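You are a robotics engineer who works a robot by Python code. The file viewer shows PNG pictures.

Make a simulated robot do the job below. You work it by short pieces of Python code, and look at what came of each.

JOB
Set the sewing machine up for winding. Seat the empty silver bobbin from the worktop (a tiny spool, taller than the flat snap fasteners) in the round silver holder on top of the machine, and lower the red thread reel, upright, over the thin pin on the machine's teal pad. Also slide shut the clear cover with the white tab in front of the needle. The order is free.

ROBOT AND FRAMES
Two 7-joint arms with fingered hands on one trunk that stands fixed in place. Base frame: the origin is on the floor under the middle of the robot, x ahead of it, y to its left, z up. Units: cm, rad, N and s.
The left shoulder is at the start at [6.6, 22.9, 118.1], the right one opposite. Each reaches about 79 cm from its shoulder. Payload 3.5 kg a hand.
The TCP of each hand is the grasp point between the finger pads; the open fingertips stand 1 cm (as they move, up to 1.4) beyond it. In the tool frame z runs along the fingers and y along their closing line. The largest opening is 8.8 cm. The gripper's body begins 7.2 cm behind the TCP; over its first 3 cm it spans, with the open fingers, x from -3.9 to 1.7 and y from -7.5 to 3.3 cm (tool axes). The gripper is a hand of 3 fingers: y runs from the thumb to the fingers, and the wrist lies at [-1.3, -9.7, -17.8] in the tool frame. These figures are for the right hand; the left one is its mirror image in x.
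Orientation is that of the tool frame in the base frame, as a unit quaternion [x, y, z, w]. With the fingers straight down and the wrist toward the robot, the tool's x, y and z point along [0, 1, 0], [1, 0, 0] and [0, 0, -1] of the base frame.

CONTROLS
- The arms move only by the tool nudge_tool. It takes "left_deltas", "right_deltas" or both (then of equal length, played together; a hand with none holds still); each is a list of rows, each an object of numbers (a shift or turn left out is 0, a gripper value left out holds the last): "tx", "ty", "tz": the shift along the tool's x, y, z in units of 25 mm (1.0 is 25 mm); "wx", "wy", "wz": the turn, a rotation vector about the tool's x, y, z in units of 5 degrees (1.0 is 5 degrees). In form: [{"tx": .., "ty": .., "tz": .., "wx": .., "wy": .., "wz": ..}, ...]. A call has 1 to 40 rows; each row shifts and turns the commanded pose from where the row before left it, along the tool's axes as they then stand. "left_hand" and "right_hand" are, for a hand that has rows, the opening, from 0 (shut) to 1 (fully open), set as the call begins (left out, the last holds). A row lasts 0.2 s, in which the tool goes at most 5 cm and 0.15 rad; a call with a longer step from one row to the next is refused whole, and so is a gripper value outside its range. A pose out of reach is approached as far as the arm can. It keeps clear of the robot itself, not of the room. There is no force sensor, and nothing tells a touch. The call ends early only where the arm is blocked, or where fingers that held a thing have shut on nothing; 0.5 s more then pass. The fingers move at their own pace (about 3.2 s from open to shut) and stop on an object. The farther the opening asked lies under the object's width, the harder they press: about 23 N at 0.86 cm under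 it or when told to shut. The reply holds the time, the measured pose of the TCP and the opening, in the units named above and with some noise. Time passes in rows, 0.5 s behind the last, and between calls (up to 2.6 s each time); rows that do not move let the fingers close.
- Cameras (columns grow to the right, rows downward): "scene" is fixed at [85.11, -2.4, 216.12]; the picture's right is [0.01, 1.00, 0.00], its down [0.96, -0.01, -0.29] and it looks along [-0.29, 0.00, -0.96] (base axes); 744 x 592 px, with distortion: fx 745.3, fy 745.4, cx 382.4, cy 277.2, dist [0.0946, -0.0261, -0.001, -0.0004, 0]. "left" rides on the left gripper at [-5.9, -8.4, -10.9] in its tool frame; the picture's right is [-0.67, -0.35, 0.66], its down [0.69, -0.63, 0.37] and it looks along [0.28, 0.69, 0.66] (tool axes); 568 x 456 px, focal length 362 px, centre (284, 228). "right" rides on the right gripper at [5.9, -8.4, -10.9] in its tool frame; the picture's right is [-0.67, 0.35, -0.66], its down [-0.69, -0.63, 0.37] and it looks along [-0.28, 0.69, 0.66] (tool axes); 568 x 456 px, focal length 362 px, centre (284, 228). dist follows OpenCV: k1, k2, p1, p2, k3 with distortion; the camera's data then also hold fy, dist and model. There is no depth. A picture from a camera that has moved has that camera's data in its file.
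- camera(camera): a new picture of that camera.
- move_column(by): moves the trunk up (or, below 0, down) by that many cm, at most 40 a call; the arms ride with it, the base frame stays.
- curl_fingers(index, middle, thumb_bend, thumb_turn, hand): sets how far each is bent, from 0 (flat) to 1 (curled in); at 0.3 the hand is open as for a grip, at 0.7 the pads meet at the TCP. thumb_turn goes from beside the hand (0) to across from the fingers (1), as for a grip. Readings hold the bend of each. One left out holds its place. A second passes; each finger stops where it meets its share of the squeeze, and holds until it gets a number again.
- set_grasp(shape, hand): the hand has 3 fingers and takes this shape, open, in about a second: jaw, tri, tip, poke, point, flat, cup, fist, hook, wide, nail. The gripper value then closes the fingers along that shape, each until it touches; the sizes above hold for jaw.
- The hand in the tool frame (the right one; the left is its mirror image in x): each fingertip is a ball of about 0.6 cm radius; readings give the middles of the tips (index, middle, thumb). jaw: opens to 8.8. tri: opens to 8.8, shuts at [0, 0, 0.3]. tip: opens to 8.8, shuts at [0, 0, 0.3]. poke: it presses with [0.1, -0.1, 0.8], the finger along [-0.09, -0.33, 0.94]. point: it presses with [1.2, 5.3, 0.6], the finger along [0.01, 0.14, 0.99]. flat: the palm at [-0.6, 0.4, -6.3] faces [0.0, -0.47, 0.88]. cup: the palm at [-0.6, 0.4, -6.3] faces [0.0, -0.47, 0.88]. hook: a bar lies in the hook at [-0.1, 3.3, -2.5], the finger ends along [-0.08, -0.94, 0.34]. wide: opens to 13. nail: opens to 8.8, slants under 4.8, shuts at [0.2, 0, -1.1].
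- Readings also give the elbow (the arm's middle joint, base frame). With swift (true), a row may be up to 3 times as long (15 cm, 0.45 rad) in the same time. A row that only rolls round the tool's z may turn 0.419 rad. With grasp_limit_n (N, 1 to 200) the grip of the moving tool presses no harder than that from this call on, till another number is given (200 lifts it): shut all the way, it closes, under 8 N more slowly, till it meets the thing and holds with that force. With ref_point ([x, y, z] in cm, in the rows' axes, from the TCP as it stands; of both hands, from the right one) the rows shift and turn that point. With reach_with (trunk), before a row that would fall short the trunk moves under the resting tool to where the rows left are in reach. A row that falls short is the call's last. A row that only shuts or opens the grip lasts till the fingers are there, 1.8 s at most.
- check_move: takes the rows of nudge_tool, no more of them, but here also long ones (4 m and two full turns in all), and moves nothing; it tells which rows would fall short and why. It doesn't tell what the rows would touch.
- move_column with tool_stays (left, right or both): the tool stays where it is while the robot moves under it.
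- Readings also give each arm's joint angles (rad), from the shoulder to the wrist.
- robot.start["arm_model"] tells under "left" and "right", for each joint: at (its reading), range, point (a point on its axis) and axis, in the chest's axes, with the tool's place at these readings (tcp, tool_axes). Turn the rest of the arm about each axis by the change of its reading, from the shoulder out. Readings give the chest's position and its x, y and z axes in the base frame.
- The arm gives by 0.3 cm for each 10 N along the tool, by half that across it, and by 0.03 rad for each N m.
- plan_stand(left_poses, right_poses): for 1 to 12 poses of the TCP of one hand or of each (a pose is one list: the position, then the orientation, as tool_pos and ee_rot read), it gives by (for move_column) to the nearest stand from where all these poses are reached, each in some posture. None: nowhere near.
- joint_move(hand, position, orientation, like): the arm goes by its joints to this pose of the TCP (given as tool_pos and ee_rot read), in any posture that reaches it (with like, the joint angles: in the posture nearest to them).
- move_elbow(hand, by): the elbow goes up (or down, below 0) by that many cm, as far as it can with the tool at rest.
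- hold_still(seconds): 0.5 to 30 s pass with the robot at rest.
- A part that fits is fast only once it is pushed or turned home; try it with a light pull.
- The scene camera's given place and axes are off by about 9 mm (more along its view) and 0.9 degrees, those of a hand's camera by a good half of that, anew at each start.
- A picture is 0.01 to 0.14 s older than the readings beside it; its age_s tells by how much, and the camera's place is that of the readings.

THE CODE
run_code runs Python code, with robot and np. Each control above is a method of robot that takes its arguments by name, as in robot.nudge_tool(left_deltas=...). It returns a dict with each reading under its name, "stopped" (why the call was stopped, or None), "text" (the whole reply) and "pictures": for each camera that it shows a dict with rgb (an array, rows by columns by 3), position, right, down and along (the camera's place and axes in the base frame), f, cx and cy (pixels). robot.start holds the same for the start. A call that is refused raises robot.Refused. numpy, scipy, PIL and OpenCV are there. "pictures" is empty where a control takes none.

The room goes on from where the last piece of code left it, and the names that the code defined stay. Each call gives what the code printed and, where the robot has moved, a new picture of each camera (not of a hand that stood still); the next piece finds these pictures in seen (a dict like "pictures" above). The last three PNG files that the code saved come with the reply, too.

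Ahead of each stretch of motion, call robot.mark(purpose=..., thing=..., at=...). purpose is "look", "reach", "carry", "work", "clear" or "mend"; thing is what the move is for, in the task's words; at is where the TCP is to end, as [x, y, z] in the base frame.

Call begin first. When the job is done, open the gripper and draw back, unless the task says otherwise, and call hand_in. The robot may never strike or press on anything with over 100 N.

Request:
begin()

```text
The code runs in /workdir/runs/start0.
time: 0.0
left_tool_pos: [46.09, 15.17, 145.37]
left_ee_rot: [0.707, 0.707, 0.0, 0.0]
left_finger_gap: 8.75
left_shape: jaw
left_bend: [0.3, 0.3, 0.3, 0.97]
left_fingertips: [[-0.51, 4.88, 0.19], [0.91, 4.95, 0.31], [-0.03, -5.02, 0.11]]
left_joint angles: [2.601, 0.922, -1.354, 0.983, 2.644, -2.395, 1.566]
left_elbow: [23.05, 30.72, 141.96]
right_tool_pos: [30.37, -16.07, 141.09]
right_ee_rot: [0.707, 0.707, 0.0, -0.001]
right_finger_gap: 8.76
right_shape: jaw
right_bend: [0.3, 0.3, 0.3, 0.97]
right_fingertips: [[0.49, 4.88, 0.22], [-0.88, 4.99, 0.28], [-0.02, -4.99, 0.08]]
right_joint angles: [2.801, 1.271, -1.377, 1.681, -2.042, 2.466, -3.002]
right_elbow: [15.42, -39.75, 141.84]
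trunk travel left (down, up): [-22.8, 22.6]
chest position: [1.29, -0.07, 115.13]
chest axes: [[0.9904, -0.0004, -0.1382], [0.0004, 1.0, 0.0003], [0.1382, -0.0003, 0.9904]]
at 0 s; pictures: scene, right, left
```

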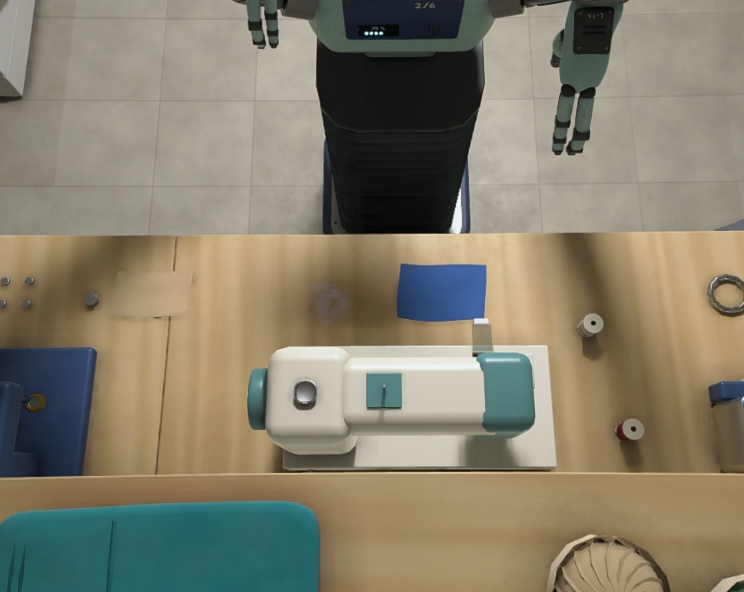

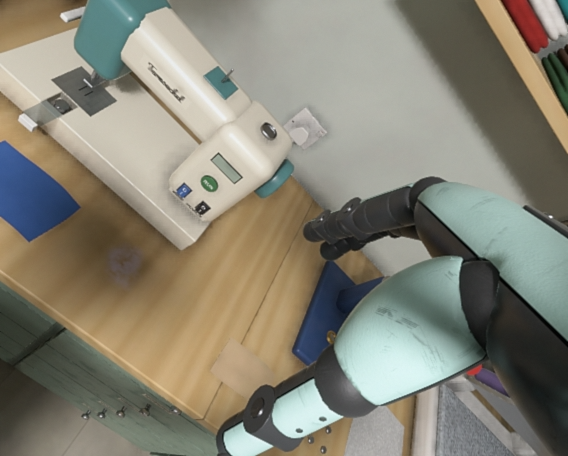

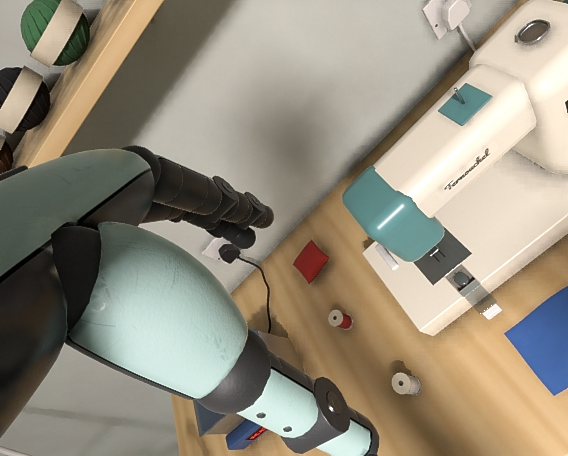

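```python
from PIL import Image
import cv2, json
S=robot.start
print(S.keys())
for k,p in S['pictures'].items():
    print(k,{a:b for a,b in p.items() if a!='rgb'})
print(S['arm_model'])
def crop(p,x0,y0,x1,y1,s,name):
    im=Image.fromarray(np.asarray(p['rgb']).astype(np.uint8)).crop((x0,y0,x1,y1)).resize(((x1-x0)*s,(y1-y0)*s),Image.BICUBIC); im.save(name)
P0=S['pictures']
crop(P0['scene'],0,240,200,400,5,'a.png')
crop(P0['scene'],240,300,440,480,5,'b.png')
crop(P0['scene'],440,290,680,480,5,'c.png')
```

```text
dict_keys(['stopped', 'text', 'time', 'left_tool_pos', 'left_ee_rot', 'left_finger_gap', 'left_shape', 'left_bend', 'left_fingertips', 'left_joint angles', 'left_elbow', 'right_tool_pos', 'right_ee_rot', 'right_finger_gap', 'right_shape', 'right_bend', 'right_fingertips', 'right_joint angles', 'right_elbow', 'trunk travel left (down, up)', 'chest position', 'chest axes', 'pictures', 'arm_model'])
scene {'position': array([ 85.11,  -2.4 , 216.12]), 'right': array([0.0104, 0.9999, 0.    ]), 'down': array([ 0.9566, -0.01  , -0.2911]), 'along': array([-0.2911,  0.003 , -0.9567]), 'f': 745.3, 'cx': 382.4, 'cy': 277.2, 'fy': 745.4, 'dist': array([ 0.0946, -0.0261, -0.001 , -0.0004,  0.    ]), 'model': 'radial', 'age_s': 0.119}
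right {'position': array([ 21.94, -10.19, 152.13]), 'right': array([ 0.3506, -0.6711,  0.6532]), 'down': array([-0.6294, -0.6854, -0.3663]), 'along': array([ 0.6936, -0.2826, -0.6626]), 'f': 362.0, 'cx': 284.0, 'cy': 228.0, 'age_s': 0.12}
left {'position': array([ 37.63,   9.02, 156.42]), 'right': array([-0.3491, -0.6701, -0.655 ]), 'down': array([-0.6294,  0.6856, -0.366 ]), 'along': array([ 0.6943,  0.2845, -0.6612]), 'f': 362.0, 'cx': 284.0, 'cy': 228.0, 'age_s': 0.119}
{'left': {'at': [2.60072, 0.92118, -1.3535, 0.98332, 2.6433, -2.39407, 1.56608], 'range': [[-1.15192, 2.96706], [-0.40143, 2.56563], [-2.56563, 2.56563], [0.03491, 2.51327], [-2.86234, 2.86234], [-2.86234, 2.86234], [-3.00197, 3.00197]], 'point': [[3.72, 17.33, 0.09], [4.74, 22.98, 3.62], [8.51, 26.14, 11.2], [17.6, 30.82, 29.86], [21.36, 27.81, 38.15], [27.59, 16.45, 52.65], [31.48, 16.45, 48.76]], 'axis': [[0.0006, -0.9554, -0.2953], [-0.8583, -0.152, 0.49], [-0.4169, -0.3501, -0.8388], [0.9026, -0.0508, -0.4274], [-0.3202, 0.5844, -0.7456], [-0.9658, -0.0042, -0.2594], [-0.7077, 0.0009, 0.7065]], 'slides': [False, False, False, False, False, False, False], 'tcp': [39.67, 15.16, 36.4], 'tool_axes': [[0.0002, 1.0, -0.001], [0.9902, -0.0001, 0.14], [0.14, -0.001, -0.9902]]}, 'right': {'at': [2.80195, 1.2713, -1.37706, 1.68005, -2.04204, 2.4658, -3.00197], 'range': [[-1.15192, 2.96706], [-0.40143, 2.56563], [-2.56563, 2.56563], [0.03491, 2.51327], [-2.86234, 2.86234], [-2.86234, 2.86234], [-3.00197, 3.00197]], 'point': [[3.72, -17.27, 0.1], [4.38, -22.87, 3.8], [6.06, -28.57, 10.6], [10.24, -39.64, 28.28], [11.4, -33.55, 35.59], [12.69, -17.26, 46.12], [16.58, -17.25, 42.23]], 'axis': [[-0.0007, -0.9553, 0.2958], [0.9436, -0.0986, -0.3161], [0.1862, -0.6314, 0.7528], [-0.9787, -0.0514, 0.199], [0.0661,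 0.8381, 0.5416], [0.2677, 0.8585, -0.4375], [0.7069, 0.0018, -0.7073]], 'slides': [False, False, False, False, False, False, False], 'tcp': [24.75, -15.95, 29.86], 'tool_axes': [[-0.0008, 1.0, 0.0017], [0.9903, 0.0005, 0.1389], [0.1389, 0.0018, -0.9903]]}}
at 0 s; pictures: a.png, b.png, c.png
```

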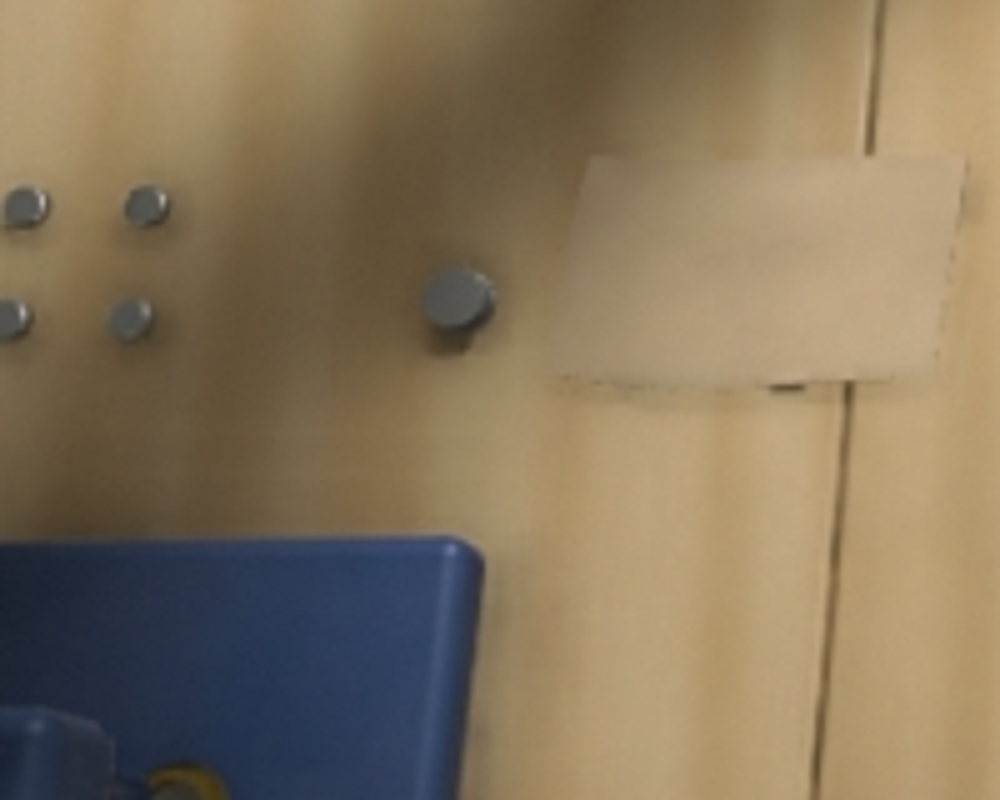

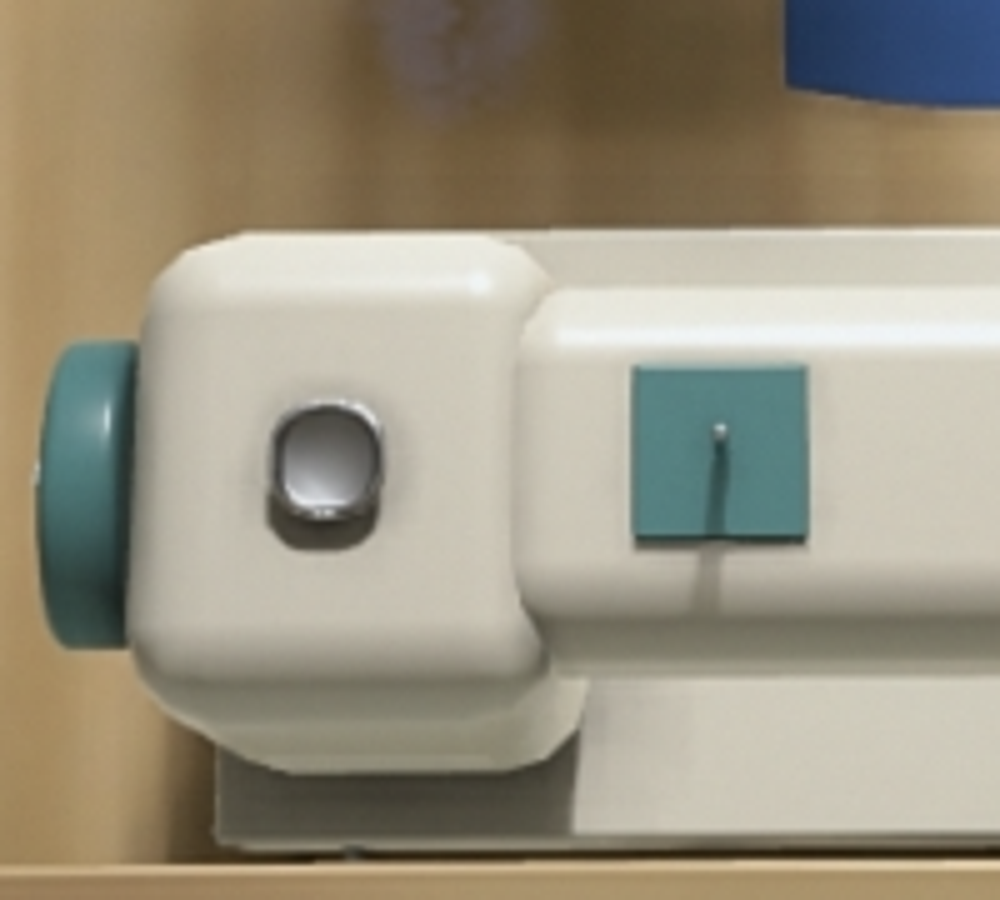

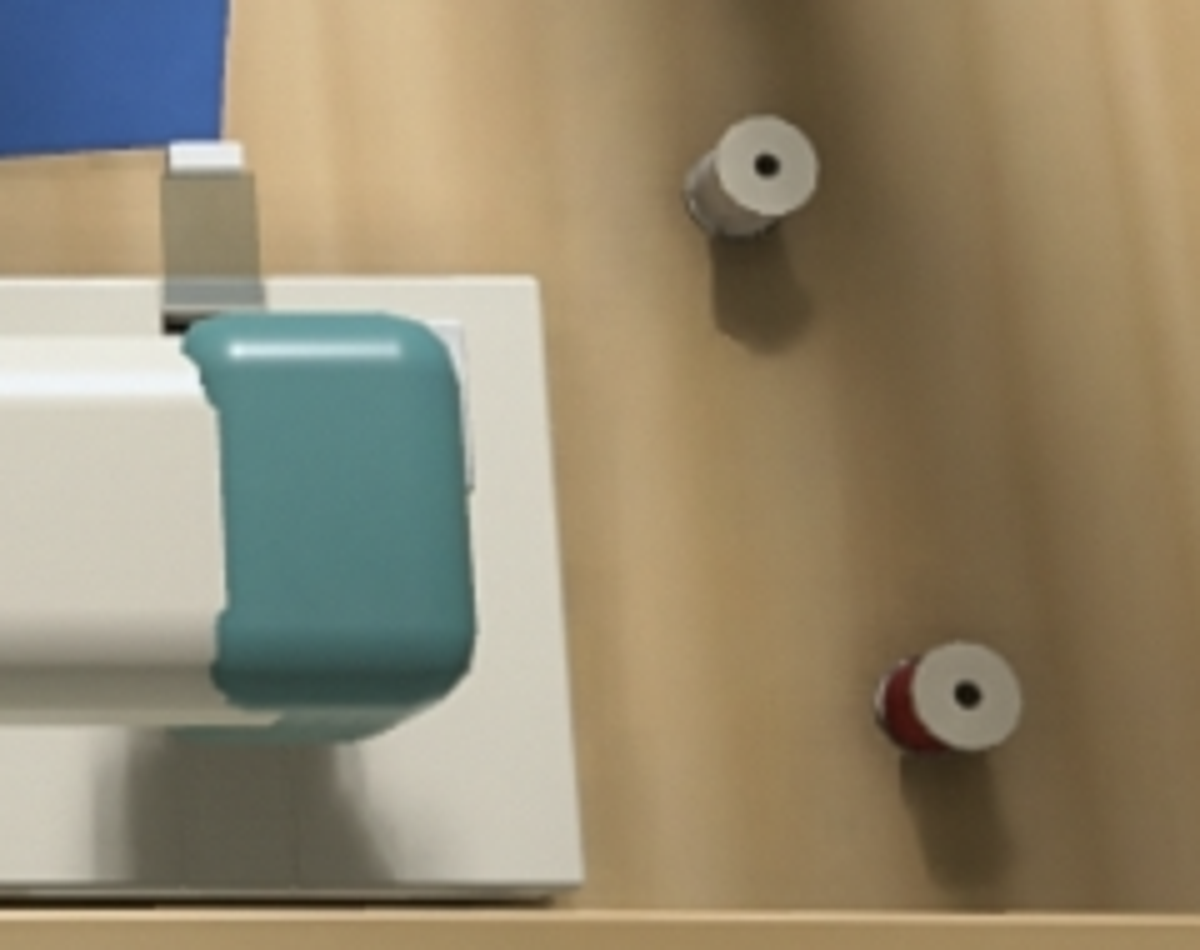

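```python
crop(P0['right'],0,0,320,260,4,'a.png')
crop(P0['left'],300,180,568,420,5,'b.png')
crop(P0['left'],400,0,568,150,6,'c.png')
```

```text
at 0 s; pictures: a.png, b.png, c.png
```

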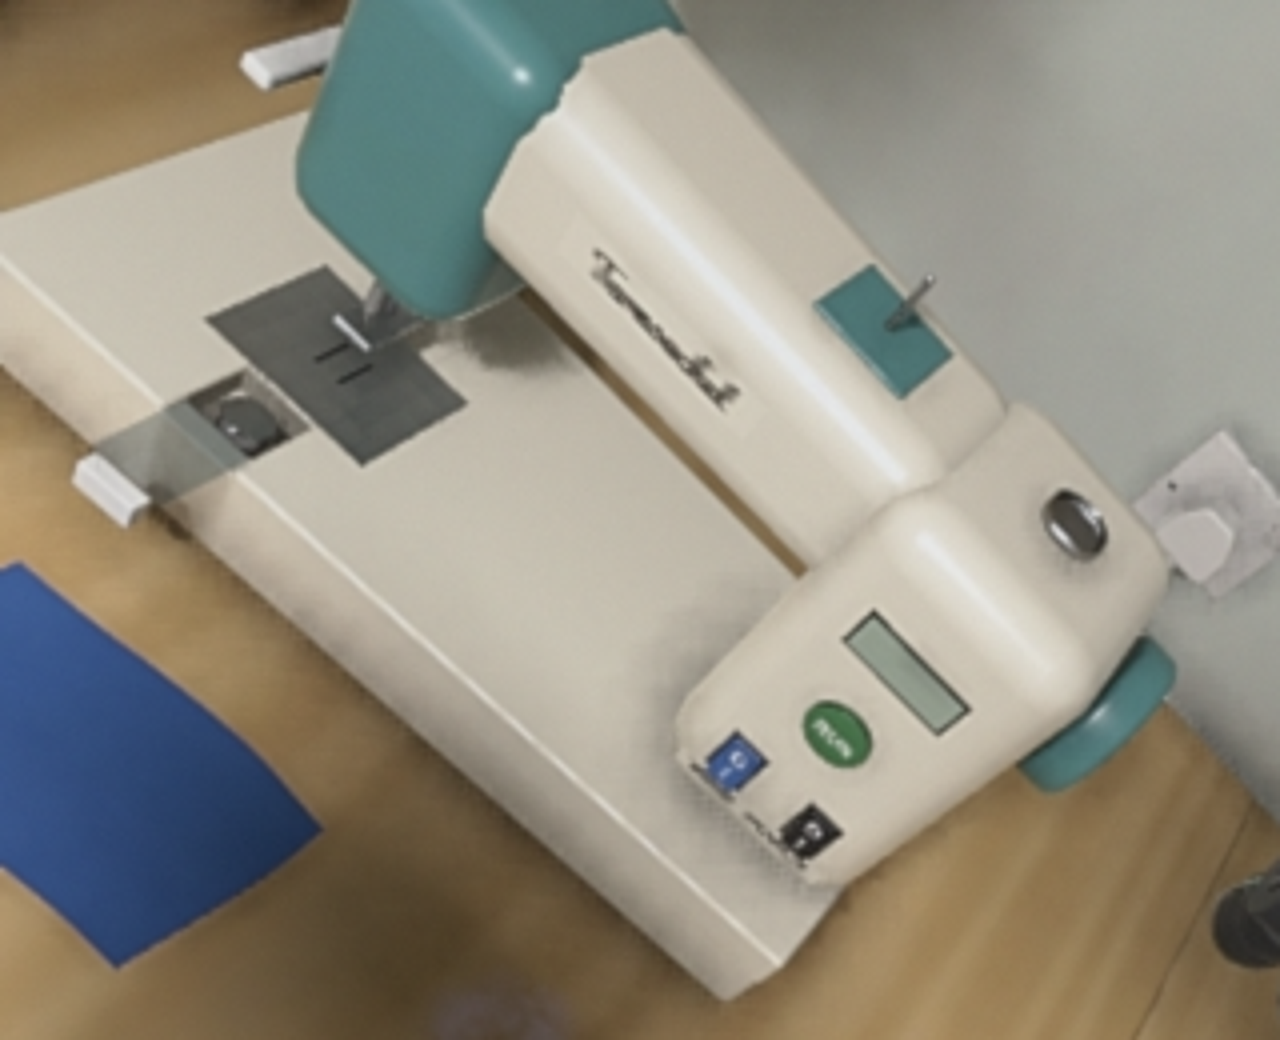

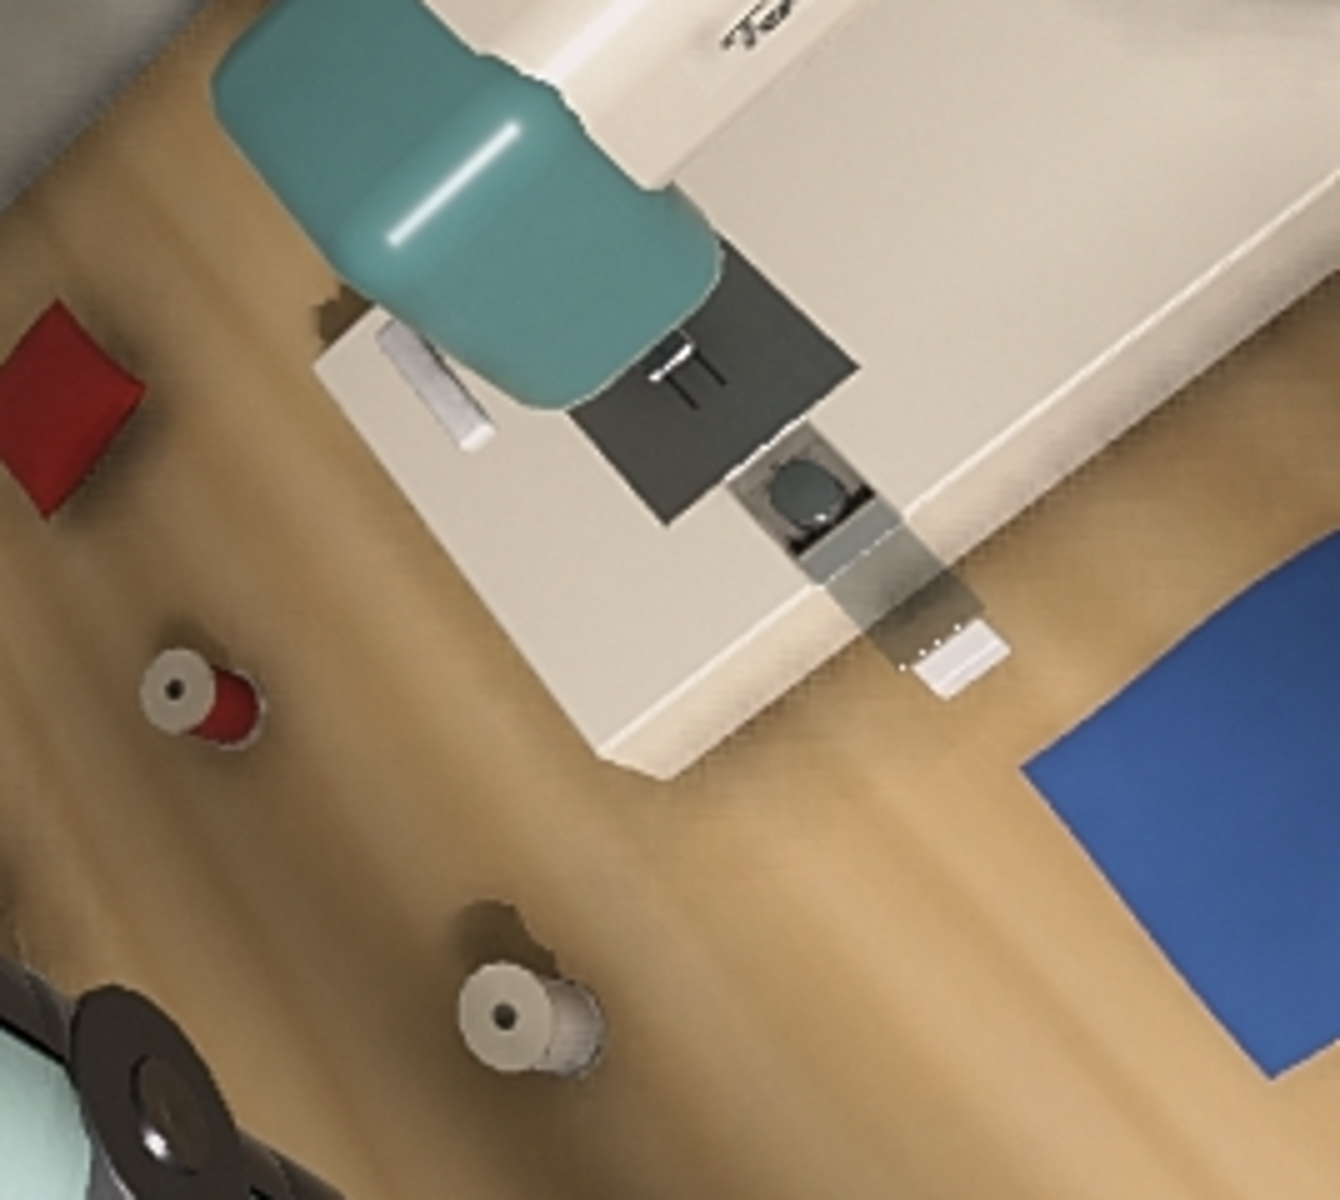

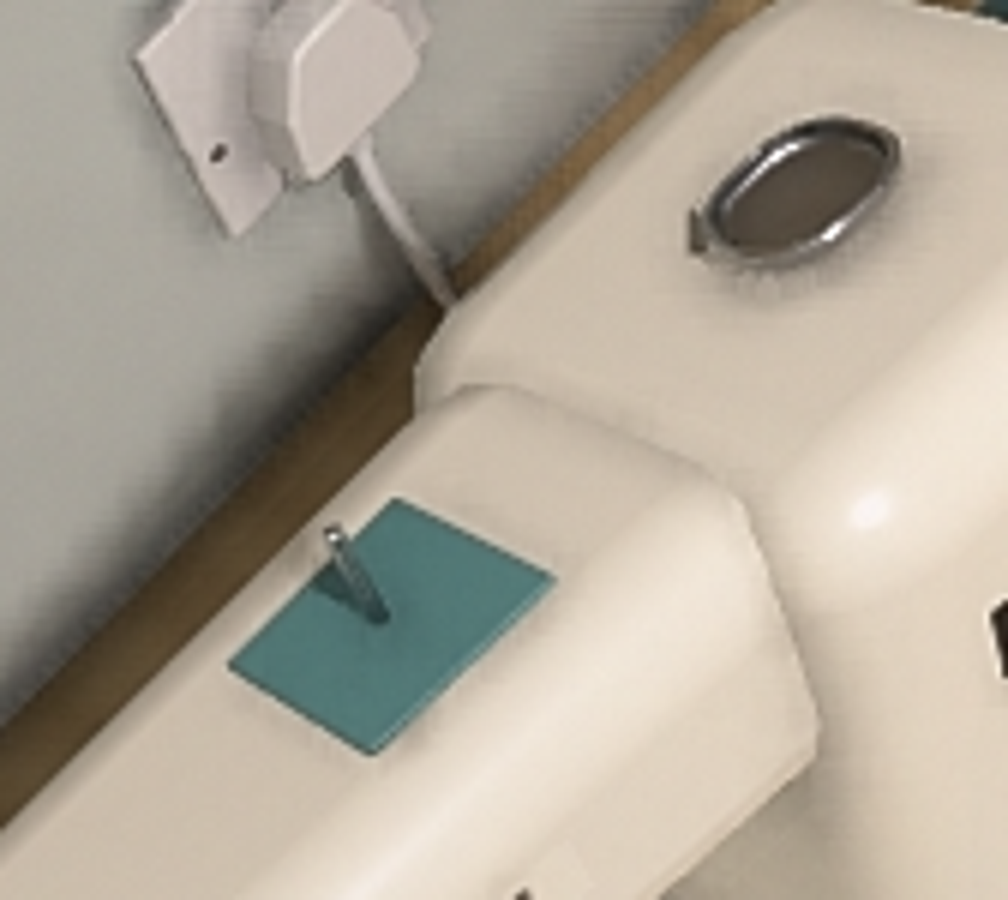

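```python
from scipy.spatial.transform import Rotation as Rot
from scipy.optimize import least_squares
np.set_printoptions(precision=3,suppress=True,linewidth=160)
def camR(p):
    M=np.array([p['right'],p['down'],p['along']],float).T
    U,_,V=np.linalg.svd(M); return U@V
ERR={'scene':np.zeros(6),'left':np.zeros(6),'right':np.zeros(6)}
def campose(p,c,E=None):
    e=(E or ERR)[c]; R=camR(p)
    return np.array(p['position'])+R@e[:3], R@Rot.from_rotvec(e[3:]).as_matrix()
def proj(p,c,X,E=None):
    o,R=campose(p,c,E); v=(np.atleast_2d(X)-o)@R
    x=v[:,0]/v[:,2]; y=v[:,1]/v[:,2]
    if p.get('dist') is not None:
        k1,k2,p1,p2,k3=p['dist']; r2=x*x+y*y; k=1+k1*r2+k2*r2**2+k3*r2**3
        x,y=x*k+2*p1*x*y+p2*(r2+2*x*x), y*k+p1*(r2+2*y*y)+2*p2*x*y
    return np.squeeze(np.stack([p['f']*x+p['cx'],p.get('fy',p['f'])*y+p['cy']],1))
def ray(p,c,uv):
    o,R=campose(p,c)
    K=np.array([[p['f'],0,p['cx']],[0,p.get('fy',p['f']),p['cy']],[0,0,1]])
    d=np.array(p['dist'],float) if p.get('dist') is not None else np.zeros(5)
    x,y=cv2.undistortPoints(np.array([[uv]],float),K,d)[0,0]
    v=R@np.array([x,y,1]); return o,v/np.linalg.norm(v)
def onz(p,c,uv,z):
    o,v=ray(p,c,uv); return o+v*(z-o[2])/v[2]
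PIC={'s0':(P0['scene'],'scene'),'r0':(P0['right'],'right'),'l0':(P0['left'],'left')}
OBS={}
def add(pic,org,s,**k):
    for n,(u,v) in k.items(): OBS[(n,pic)]=np.array([org[0]+u/s,org[1]+v/s])
add('s0',(240,300),5,padNR=(633,366),padNL=(808,366),padFL=(808,538),padFR=(633,538),pin=(720,431),holder=(328,459))
add('s0',(440,290),5,red=(967,694),white=(766,165),bedNL=(538,277),bedFL=(583,884))
add('s0',(0,0),1,blNR=(401,264),blNL=(486.5,265),blFR=(397.3,317.8))
add('r0',(0,0),4,padNL=(815,303),padFL=(873,265),padFR=(952,353),padNR=(901,398),pin=(930,280),pinb=(893,326),holder=(1076,524),plNL=(205,319),plNR=(362,465),blFL=(20,562),blFR=(323,829),blNR=(118,967))
add('l0',(300,180),5,red=(175,690),white=(505,1016),bedNL=(600,752),bedFL=(314,368),plNL=(667,526),plNR=(860,367),blFL=(1020,768),blNL=(1272,1080))
add('l0',(400,0),6,padFL=(228,664),padFR=(396,497),padNR=(555,577),padNL=(372,755),pin=(333,533),pinb=(380,617),holder=(803,190))
def tri(n):
    A=np.zeros((3,3));b=np.zeros(3)
    for (m,pic),uv in OBS.items():
        if m==n:
            o,v=ray(*PIC[pic],uv); M=np.eye(3)-np.outer(v,v); A+=M;b+=M@o
    return np.linalg.solve(A,b)
PT={}
def BA(verbose=True):
    global ERR
    names=sorted({n for n,_ in OBS if sum(1 for m,_ in OBS if m==n)>1})
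    cs=['scene','left','right']
    x0=np.concatenate([ERR[c] for c in cs]+[tri(n) for n in names])
    def un(x): return {c:x[6*i:6*i+6] for i,c in enumerate(cs)},{n:x[18+3*i:21+3*i] for i,n in enumerate(names)}
    def f(x):
        E,X=un(x); r=[]
        for (n,pic),uv in OBS.items():
            if n in X: r.append((proj(*PIC[pic],X[n],E)-uv)/0.6)
        r.append(E['scene']/np.array([.5,.5,.9,.009,.009,.009]))
        for c in ['left','right']: r.append(E[c]/np.array([.3,.3,.4,.005,.005,.005]))
        return np.concatenate(r)
    s=least_squares(f,x0); E,X=un(s.x); ERR=E; PT.update(X)
    if verbose:
        for c in cs: print(c,E[c][:3],np.degrees(E[c][3:]))
        for n in names: print(n,X[n],[(pic,np.round(proj(*PIC[pic],X[n])-uv,1).tolist()) for (m,pic),uv in OBS.items() if m==n])
BA()
```

```text
scene [-0.486  0.182  0.325] [-0.108 -0.725 -0.178]
left [ 0.057 -0.033  0.333] [ 0.095 -0.06   0.039]
right [-0.054 -0.086 -0.554] [ 0.145 -0.071 -0.079]
bedFL [79.691 22.644 95.939] [('s0', [-0.0, 0.0]), ('l0', [-0.0, 0.0])]
bedNL [60.798 22.541 96.319] [('s0', [-0.3, 0.0]), ('l0', [-0.2, 0.2])]
blFL [54.94  13.444 89.981] [('r0', [-0.1, 0.0]), ('l0', [0.0, -0.1])]
blFR [54.557 -1.566 90.122] [('s0', [0.2, -0.0]), ('r0', [0.1, 0.1])]
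blNL [45.06  14.207 90.047] [('s0', [-0.1, -0.0]), ('l0', [-0.1, 0.1])]
blNR [44.809 -0.866 90.194] [('s0', [-0.1, 0.0]), ('r0', [-0.0, -0.0])]
holder [ 71.182 -13.974 117.92 ] [('s0', [0.0, -0.1]), ('r0', [0.2, 0.2]), ('l0', [-0.2, 0.0])]
padFL [ 73.272  -1.471 117.49 ] [('s0', [-0.2, 0.0]), ('r0', [-0.1, -0.2]), ('l0', [0.0, 0.1])]
padFR [ 73.242  -5.955 117.559] [('s0', [0.4, -0.1]), ('r0', [0.5, 0.3]), ('l0', [-0.1, 0.1])]
padNL [ 68.762  -1.45  117.482] [('s0', [-0.5, -0.0]), ('r0', [-0.3, -0.1]), ('l0', [-0.2, -0.0])]
padNR [ 68.761  -5.979 117.528] [('s0', [0.3, 0.1]), ('r0', [0.2, -0.0]), ('l0', [0.2, 0.0])]
pin [ 70.954  -3.708 120.547] [('s0', [-0.1, 0.2]), ('r0', [-0.0, -0.4]), ('l0', [0.4, 0.1])]
pinb [ 71.076  -3.747 117.725] [('r0', [-0.5, 0.1]), ('l0', [-0.1, -0.4])]
plNL [65.222 16.083 96.406] [('r0', [0.0, -0.0]), ('l0', [-0.0, 0.0])]
plNR [65.207  8.157 96.526] [('r0', [0.0, -0.0]), ('l0', [0.0, 0.0])]
red [73.77  35.408 94.42 ] [('s0', [0.1, -0.0]), ('l0', [0.1, -0.1])]
white [56.672 30.72  94.48 ] [('s0', [0.2, -0.0]), ('l0', [0.2, -0.1])]
at 0 s; pictures: none, as the robot has not moved
```

```python
s0,l0,r0=PIC['s0'],PIC['l0'],PIC['r0']
print('bobbin',onz(*s0,(455/5,240+299/5),91.2), 'dia',np.linalg.norm(onz(*s0,(455/5,240+267/5),91.2)-onz(*s0,(455/5,240+331/5),91.2)))
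print('reel dia',np.linalg.norm(onz(*s0,(440+913/5,290+696/5),94.4)-onz(*s0,(440+1021/5,290+696/5),94.4)))
print('holder',[onz(*s0,(240+u/5,300+v/5),118) for u,v in [(271,459),(385,459),(328,398),(328,521)]])
for z in (96.5,97,97.5,98):
    print(z,'tab',onz(*s0,(440+241/5,290+143/5),z),onz(*s0,(440+170/5,290+143/5),z), onz(*l0,(300+930/5,180+683/5),z),onz(*l0,(300+997/5,180+635/5),z),onz(*r0,(76/4,467/4),z),onz(*r0,(135/4,510/4),z))
# shelf edge
def plane(pic,a,b):
    o,v=ray(*pic,a);_,w=ray(*pic,b);n=np.cross(v,w);return o,n/np.linalg.norm(n)
for pic,a,b in [(l0,(163,0),(35,162)),(l0,(137,0),(15,163)),(r0,(475,0),(567,163)),(r0,(497,0),(567,117))]:
    o,n=plane(pic,a,b)
    for uv in [(200,474),(600,473)]:
        o2,v=ray(*s0,uv); print('shelf',o2+v*((o-o2)@n)/(v@n))
print('table edge',onz(*s0,(200,235),90),onz(*s0,(600,232),90))
print('wall',onz(*l0,(300,222),90),onz(*r0,(310,197),90))
print('head',onz(*s0,(510,353),116),onz(*s0,(534,400),116),onz(*s0,(310,347),116))
print('box left',onz(*s0,(710,390),90),onz(*s0,(710,390),100),onz(*s0,(710,390),105))
print('blue base',onz(*s0,(96,348),92))
print(proj(*r0,onz(*s0,(455/5,240+299/5),91.2)))
crop(P0['right'],200,300,440,456,5,'a.png')
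crop(P0['left'],150,220,400,456,4,'b.png')
crop(P0['left'],0,0,250,200,4,'c.png')
```

```text
bobbin [ 51.235 -54.11   91.2  ] dia 2.2867781318725204
reel dia 3.336778209735694
holder [array([ 71.196, -15.459, 118.   ]), array([ 71.221, -12.481, 118.   ]), array([ 69.614, -14.016, 118.   ]), array([ 72.812, -13.924, 118.   ])]
96.5 tab [56.34  13.219 96.5  ] [56.327 10.902 96.5  ] [56.442 13.254 96.5  ] [56.4  10.93 96.5 ] [55.889 13.05  96.5  ] [56.186 10.766 96.5  ]
97 tab [56.461 13.151 97.   ] [56.448 10.844 97.   ] [56.286 13.219 97.   ] [56.245 10.915 97.   ] [55.583 12.844 97.   ] [55.877 10.581 97.   ]
97.5 tab [56.582 13.084 97.5  ] [56.569 10.787 97.5  ] [56.13  13.184 97.5  ] [56.089 10.899 97.5  ] [55.277 12.639 97.5  ] [55.568 10.396 97.5  ]
98 tab [56.703 13.016 98.   ] [56.69  10.729 98.   ] [55.975 13.148 98.   ] [55.934 10.883 98.   ] [54.971 12.434 98.   ] [55.259 10.211 98.   ]
shelf [ 82.461 -20.022 146.102]
shelf [ 82.597  15.057 148.644]
shelf [ 82.544 -19.498 148.234]
shelf [ 82.662  14.605 150.333]
shelf [ 82.549 -19.47  148.347]
shelf [ 82.617  14.912 149.184]
shelf [ 82.623 -19.    150.259]
shelf [ 82.65   14.69  150.016]
table edge [ 39.058 -36.729  90.   ] [39.071 34.51  90.   ]
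wall [104.806  32.613  90.   ] [104.358 -38.757  90.   ]
head [ 65.837  13.291 116.   ] [ 72.128  16.084 116.   ] [ 64.865 -13.771 116.   ]
box left [67.008 49.812 90.   ] [ 68.454  45.621 100.   ] [ 69.176  43.526 105.   ]
blue base [ 59.802 -52.033  92.   ]
[284.215 396.565]
at 0 s; pictures: a.png, b.png, c.png
```

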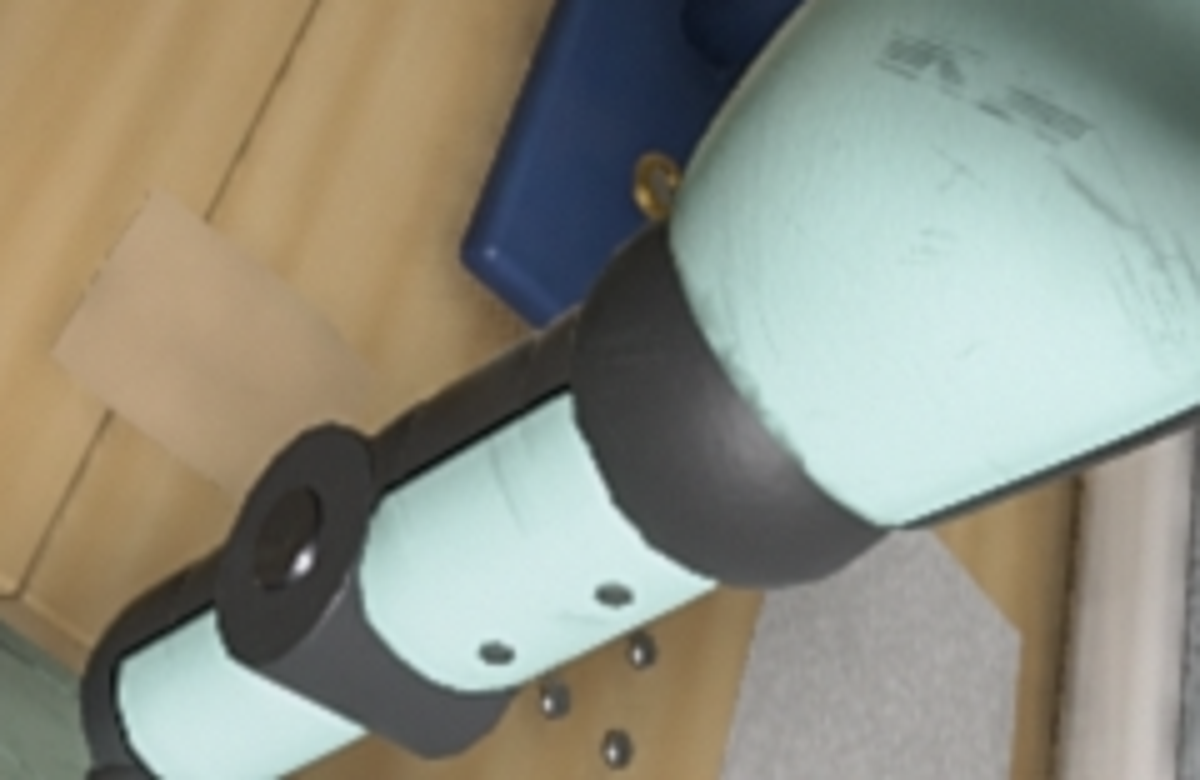

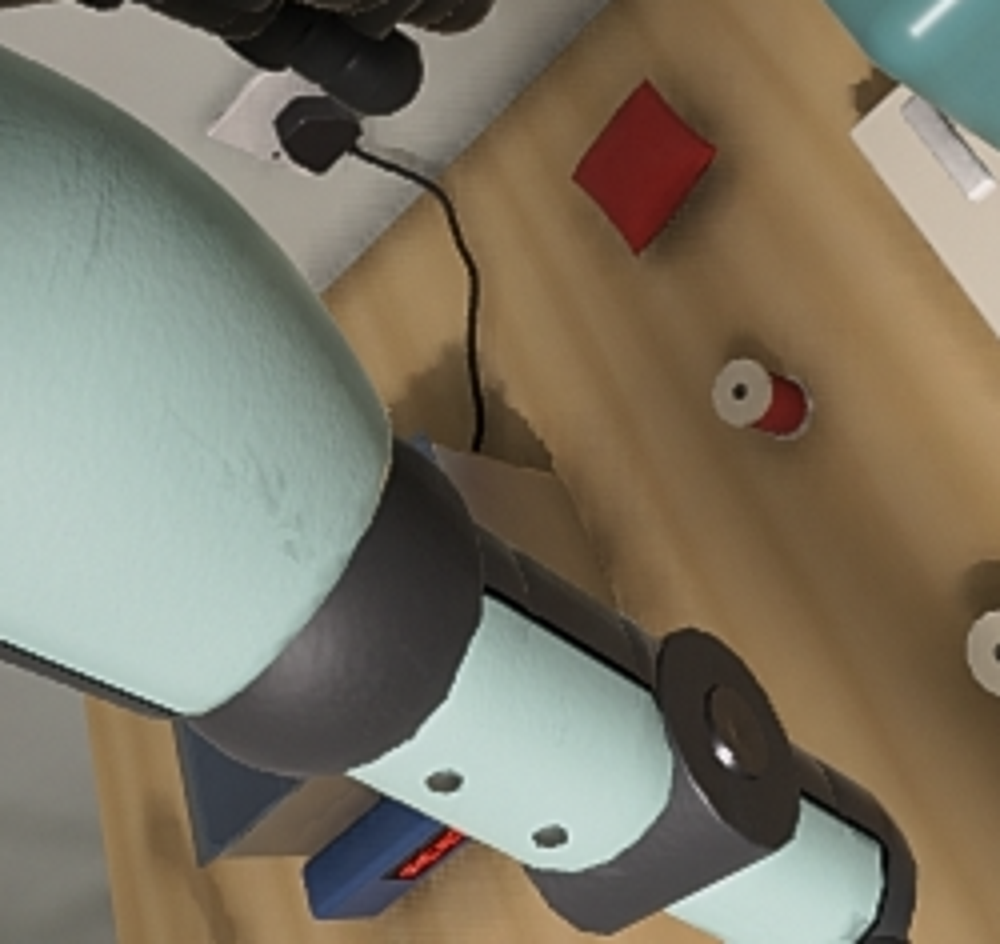

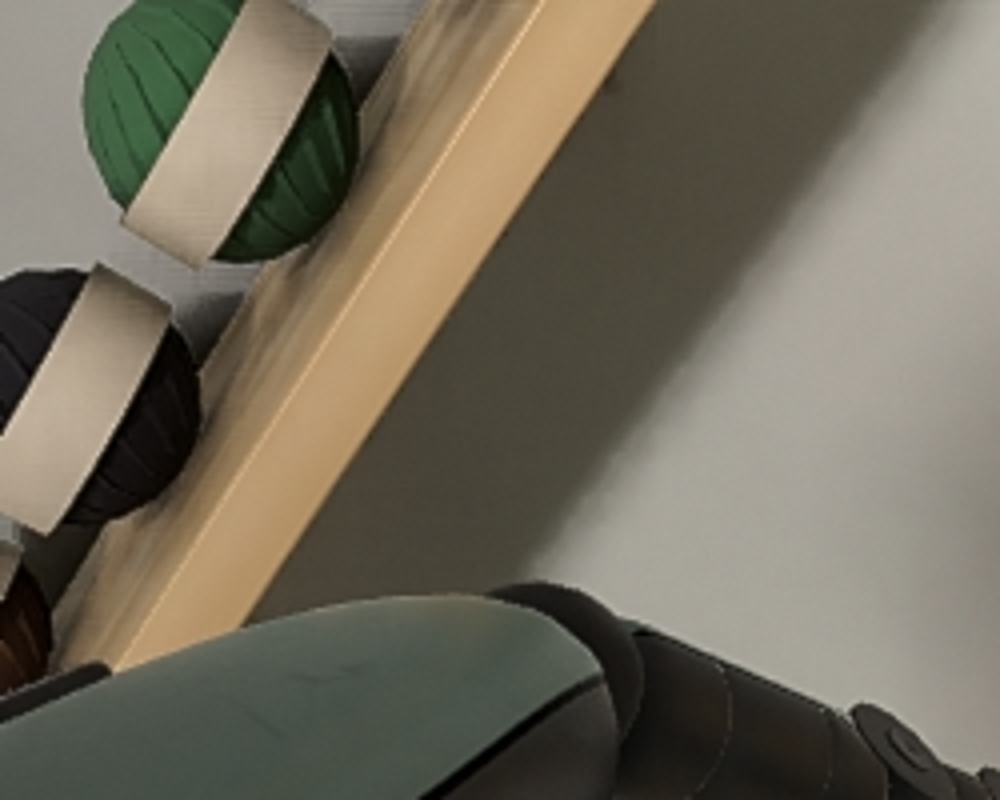

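```python
R0=Rot.from_matrix(np.array([[0,1,0],[1,0,0],[0,0,-1]]).T)
def ori(yaw=0,pitch=0,roll=0):
    # yaw about base z, pitch>0: fingers point ahead (about tool x), roll about tool y
    return Rot.from_euler('z',yaw,degrees=True)*R0*Rot.from_euler('x',-pitch,degrees=True)*Rot.from_euler('y',roll,degrees=True)
def pose(p,R): return [float(a) for a in list(p)+list(R.as_quat())]
print(ori(0,20).as_matrix())
def ps(**k):
    try: return robot.plan_stand(**k)['text']
    except Exception as e: return repr(e)
for yaw in (-35,-15,0): print('bob',yaw,ps(right_poses=[pose([51.2,-54.1,91.2],ori(yaw))]))
for yaw in (-15,0,10,25): print('hold',yaw,ps(right_poses=[pose([71.2,-14,119],ori(yaw)),pose([71.2,-14,124],ori(yaw))]))
for yaw in (-15,0,10,25): print('red',yaw,ps(left_poses=[pose([73.8,35.4,93],ori(yaw)),pose([73.8,35.4,100],ori(yaw))]))
for yaw in (-45,-35,-20,0): print('pin',yaw,ps(left_poses=[pose([71,-3.7,120.5],ori(yaw)),pose([71,-3.7,126],ori(yaw))]))
```

```text
[[ 0.     0.94   0.342]
 [ 1.     0.     0.   ]
 [ 0.     0.342 -0.94 ]]
bob -35 by: 0.0
bob -15 by: 0.0
bob 0 by: -10.0
hold -15 by: None
hold 0 by: None
hold 10 by: None
hold 25 by: None
red -15 by: None
red 0 by: -20.0
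red 10 by: -20.0
red 25 by: -20.0
pin -45 by: None
pin -35 by: None
pin -20 by: None
pin 0 by: None
at 0 s; pictures: scene
```

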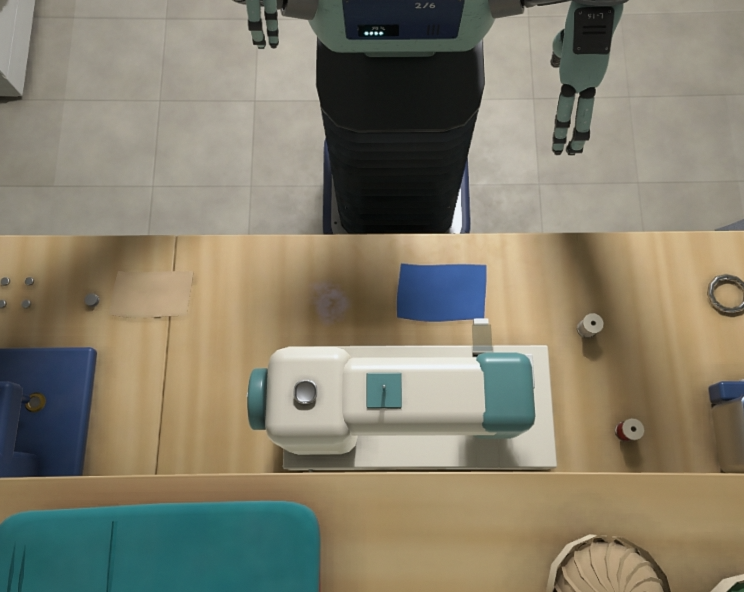

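```python
def by(**k):
    try: return robot.plan_stand(**k)['by']
    except Exception as e: return repr(e)
for pitch in (10,15,20,25,30,40):
    print('pitch',pitch,'bob',by(right_poses=[pose([51.2,-54.1,91.2],ori(-35,pitch))]),
     'hold',[by(right_poses=[pose([71.2,-14,119],ori(y,pitch)),pose([71.2,-14,122],ori(y,pitch))]) for y in (0,10,20)],
     'red',[by(left_poses=[pose([73.8,35.4,93],ori(y,pitch)),pose([73.8,35.4,100],ori(y,pitch))]) for y in (0,15)],
     'pin',[by(left_poses=[pose([71,-3.7,120.5],ori(y,pitch)),pose([71,-3.7,125],ori(y,pitch))]) for y in (-30,-20,-10)])
AM=S['arm_model']
for h in AM:
    pts=np.array(AM[h]['point']); print(h,np.linalg.norm(np.diff(pts,axis=0),axis=1), (pts-np.array(AM[h]['tcp']))@np.array(AM[h]['tool_axes']).T, np.array(AM[h]['axis'])@np.array(AM[h]['tool_axes']).T)
```

```text
pitch 10 bob 0.0 hold [None, None, None] red [-20.0, -20.0] pin [None, None, None]
pitch 15 bob 0.0 hold [0.0, 0.0, 0.0] red [-20.0, -20.0] pin [None, None, None]
pitch 20 bob 0.0 hold [0.0, 0.0, 0.0] red [-20.0, -20.0] pin [None, None, None]
pitch 25 bob 0.0 hold [0.0, 0.0, 0.0] red [-20.0, -20.0] pin [None, None, None]
pitch 30 bob 0.0 hold [0.0, 0.0, 0.0] red [-10.0, -10.0] pin [0.0, 0.0, 0.0]
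pitch 40 bob 0.0 hold [0.0, 0.0, -10.0] red [-10.0, -10.0] pin [0.0, 0.0, 0.0]
left [ 6.74   9.036 21.277  9.588 19.445  5.501] [[  2.199 -40.681  30.919]
 [  7.846 -39.178  27.561]
 [ 10.999 -34.384  20.58 ]
 [ 15.662 -22.771   3.37 ]
 [ 12.645 -17.887  -4.309]
 [  1.271  -9.687 -17.783]
 [  1.276  -6.379 -13.387]] [[-0.955 -0.041  0.293]
 [-0.153 -0.781 -0.605]
 [-0.349 -0.53   0.773]
 [-0.05   0.834  0.55 ]
 [ 0.585 -0.422  0.693]
 [-0.004 -0.993  0.122]
 [ 0.    -0.602 -0.799]]
right [ 6.744  9.031 21.274  9.585 19.44   5.501] [[ -1.354 -24.96   26.548]
 [ -6.948 -23.796  22.965]
 [-12.638 -21.19   16.454]
 [-23.681 -14.601  -0.493]
 [-17.58  -12.433  -7.56 ]
 [ -1.273  -9.685 -17.78 ]
 [ -1.272  -6.373 -13.387]] [[-0.955  0.04  -0.295]
 [-0.1    0.89   0.444]
 [-0.63   0.289 -0.721]
 [-0.05  -0.942 -0.333]
 [ 0.839  0.141 -0.526]
 [ 0.858  0.205  0.472]
 [ 0.     0.602  0.799]]
at 0 s; pictures: scene
```

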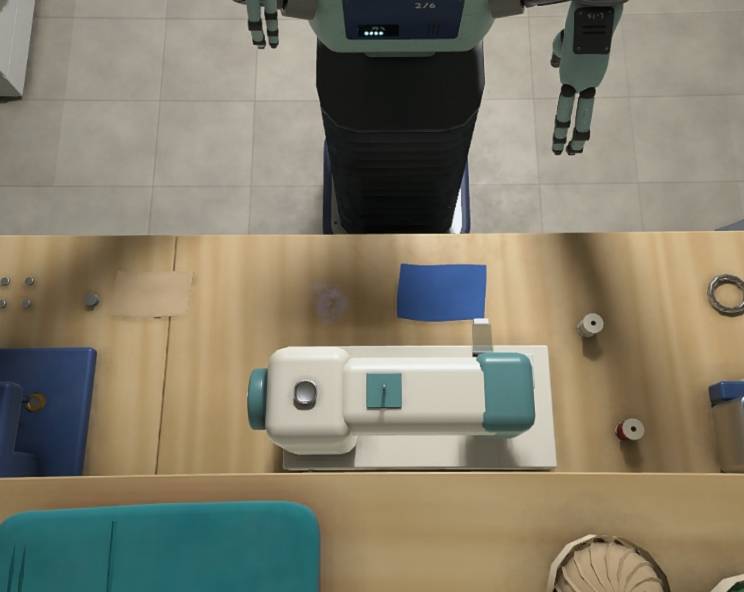

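```python
from scipy.spatial.transform import Slerp
from scipy.interpolate import CubicSpline
ST=dict(S)
CMD={h:(np.array(S[h+'_tool_pos'],float),Rot.from_quat(S[h+'_ee_rot'])) for h in ('left','right')}
def rows_from(start,poses):
    p,R=start; rows=[]
    for q,Q in poses:
        t=R.inv().apply(q-p)/2.5; w=np.degrees((R.inv()*Q).as_rotvec())/5
        rows.append(dict(zip(['tx','ty','tz','wx','wy','wz'],[float(a) for a in list(t)+list(w)]))); p,R=q,Q
    return rows
def path(start,end,via=(),v=3.5,w=0.11,n=None,rot_end=1.0,rot_start=0.0):
    # Bezier path with eased timing
    cp=np.array([start[0]]+list(via)+[end[0]],float)
    u=np.linspace(0,1,400); from math import comb
    k=len(cp)-1; B=sum(comb(k,i)*(u**i*(1-u)**(k-i))[:,None]*cp[i] for i in range(k+1))
    L=np.r_[0,np.cumsum(np.linalg.norm(np.diff(B,axis=0),axis=1))]+u*1e-9
    ang=(start[1].inv()*end[1]).magnitude()/(rot_end-rot_start)
    if n is None: n=int(max(2,np.ceil(1.35*max(L[-1]/v,ang/w))))
    t=(np.arange(n)+.5)/n; sp=np.minimum(1,np.minimum(t,1-t)/0.25); s=np.cumsum(sp)/sp.sum()
    sl=Slerp([0,1],Rot.concatenate([start[1],end[1]]))
    return [(np.array([np.interp(a*L[-1],L,B[:,j]) for j in range(3)]),sl(float(np.clip((a-rot_start)/(rot_end-rot_start),0,1)))) for a in s]
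def show(r,hs=('left','right')):
    ST.update({k:v for k,v in r.items() if k!='pictures'})
    print('t',r.get('time'),'stopped',r.get('stopped'))
    for h in hs:
        if h+'_tool_pos' in r:
            print(h,r[h+'_tool_pos'],'cmd',CMD[h][0],'rot err deg',np.degrees((Rot.from_quat(r[h+'_ee_rot'])*CMD[h][1].inv()).as_rotvec()),'gap',r[h+'_finger_gap'],'bend',r[h+'_bend'],'\n  tips',r[h+'_fingertips'],'q',r[h+'_joint angles'],'elbow',r[h+'_elbow'])
    print('chest',r.get('chest position'),r.get('trunk travel left (down, up)'))
def chk(h,poses): 
    print(len(poses),robot.check_move(**{h+'_deltas':rows_from(CMD[h],poses)})['text'])
def run(h,poses,grip=None,**k):
    a={h+'_deltas':rows_from(CMD[h],poses)}
    if grip is not None: a[h+'_hand']=float(grip)
    r=robot.nudge_tool(**a,**k); CMD[h]=poses[-1]; show(r,(h,))
    if r['stopped']: print(r['text'])
    return r
for roll in (25,30,35,40):
    print('roll',roll,'bob',[by(right_poses=[pose([51.2,-54.1,91.2],ori(y,0,roll))]) for y in (-45,-65,-85)],
     'hold',[by(right_poses=[pose([71.2,-14,118.5],ori(y,0,roll)),pose([71.2,-14,122],ori(y,0,roll))]) for y in (-25,-40,-55)])
for roll in (-45,-50,-55,-60,-65):
    print('roll',roll,'red',[by(left_poses=[pose([73.8,35.4,93],ori(y,0,roll)),pose([73.8,35.4,100],ori(y,0,roll))]) for y in (40,55,70)],
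     'pin',[by(left_poses=[pose([71,-3.7,120.5],ori(y,0,roll)),pose([71,-3.7,125],ori(y,0,roll))]) for y in (20,35,50)])
add('r0',(0,0),4,lever=(254,66)); add('l0',(300,180),5,lever=(478,432)); print('lever',tri('lever'))
pp=path(CMD['right'],(np.array([51.2,-54.1,97]),ori(-60,0,35)),via=[[45,-48,125]])
chk('right',pp)
```

```text
roll 25 bob [0.0, 0.0, 0.0] hold [None, None, None]
roll 30 bob [0.0, 0.0, 0.0] hold [0.0, 0.0, 0.0]
roll 35 bob [0.0, 0.0, 0.0] hold [0.0, 0.0, 0.0]
roll 40 bob [0.0, 0.0, 0.0] hold [0.0, 0.0, 0.0]
roll -45 red [-20.0, -20.0, -10.0] pin [None, None, None]
roll -50 red [-20.0, -10.0, -10.0] pin [0.0, 0.0, 0.0]
roll -55 red [-20.0, -10.0, -10.0] pin [0.0, 0.0, 0.0]
roll -60 red [-20.0, -10.0, -10.0] pin [0.0, 0.0, 0.0]
roll -65 red [-20.0, -10.0, -10.0] pin [-10.0, 0.0, 0.0]
lever [ 64.765  16.933 109.494]
25 every row is in reach
right fingertips at the last pose, as now bent (base frame): [[54.0, -57.9, 97.2], [53.1, -58.5, 96.3], [48.6, -49.6, 97.0]]
at 0 s; pictures: scene
```

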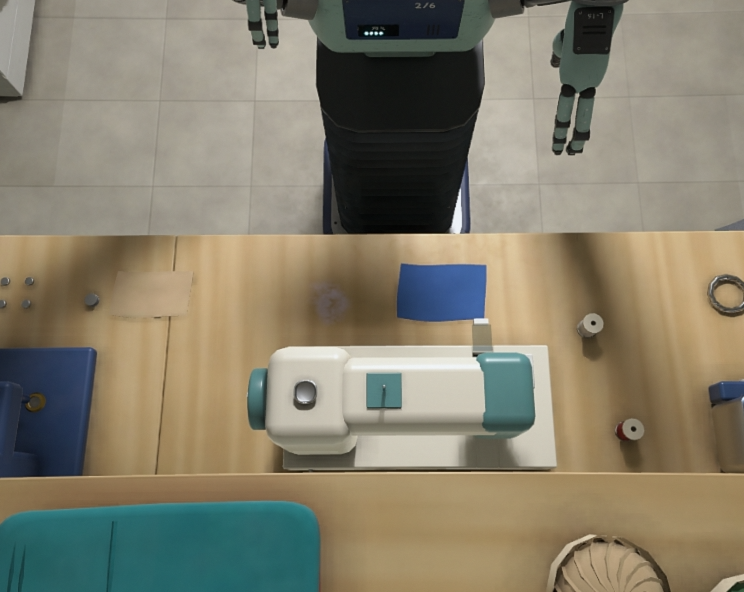

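```python
RB=ori(-60,0,35); RH=ori(-42,0,35)
chk('right',[(np.array([47.5,-51,101.]),RB),(np.array([51.2,-54.1,91.2]),RB),(np.array([52,-45,120.]),RB),(np.array([71.2,-14,123.]),RH),(np.array([71.2,-14,118.5]),RH)])
def grab(c,n=4):
    ps_=[robot.camera(camera=c)['pictures'][c] for _ in range(n)]
    p=dict(ps_[-1]); p['rgb']=np.mean([np.asarray(q['rgb'],float) for q in ps_],0)
    for k in ('position','right','down','along'): p[k]=np.mean([q[k] for q in ps_],0)
    return p
SC0=grab('scene',4)
robot.mark(purpose='reach',thing='empty silver bobbin',at=[48.5,-52,98.5])
r=robot.set_grasp(shape='tip',hand='right'); show(r,('right',))
pp=path(CMD['right'],(np.array([48.5,-52,98.5]),RB),via=[[40,-44,120]])
r=run('right',pp,grip=0.5)
```

```text
5 every row is in reach
right fingertips at the last pose, as now bent (base frame): [[75.0, -16.8, 118.8], [74.4, -17.6, 117.9], [67.4, -10.5, 118.6]]
t 0.9 stopped None
right [30.4, -15.99, 141.1] cmd [ 30.37 -16.07 141.09] rot err deg [0. 0. 0.] gap 8.78 bend [0.31, 0.9, 0.33, 0.97] 
  tips [[0.16, 4.88, 0.17], [-0.75, -0.38, -3.69], [-0.02, -4.99, 0.08]] q [2.803, 1.269, -1.379, 1.679, -2.042, 2.466, -3.002] elbow [15.45, -39.1, 141.65]
chest [1.28, -0.06, 115.13] [-22.8, 22.6]
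t 6.6 stopped None
right [48.49, -51.94, 98.63] cmd [ 48.5 -52.   98.5] rot err deg [-0.232  0.095  0.325] gap 4.27 bend [0.5, 0.93, 0.52, 1.0] 
  tips [[-0.04, 2.78, 0.36], [-0.73, -0.25, -3.96], [0.02, -2.82, 0.28]] q [1.934, 2.0, -2.169, 1.977, -2.539, 0.712, -1.204] elbow [7.28, -52.74, 124.06]
chest [1.38, -0.27, 115.09] [-22.8, 22.6]
at 7 s; pictures: scene, right
```

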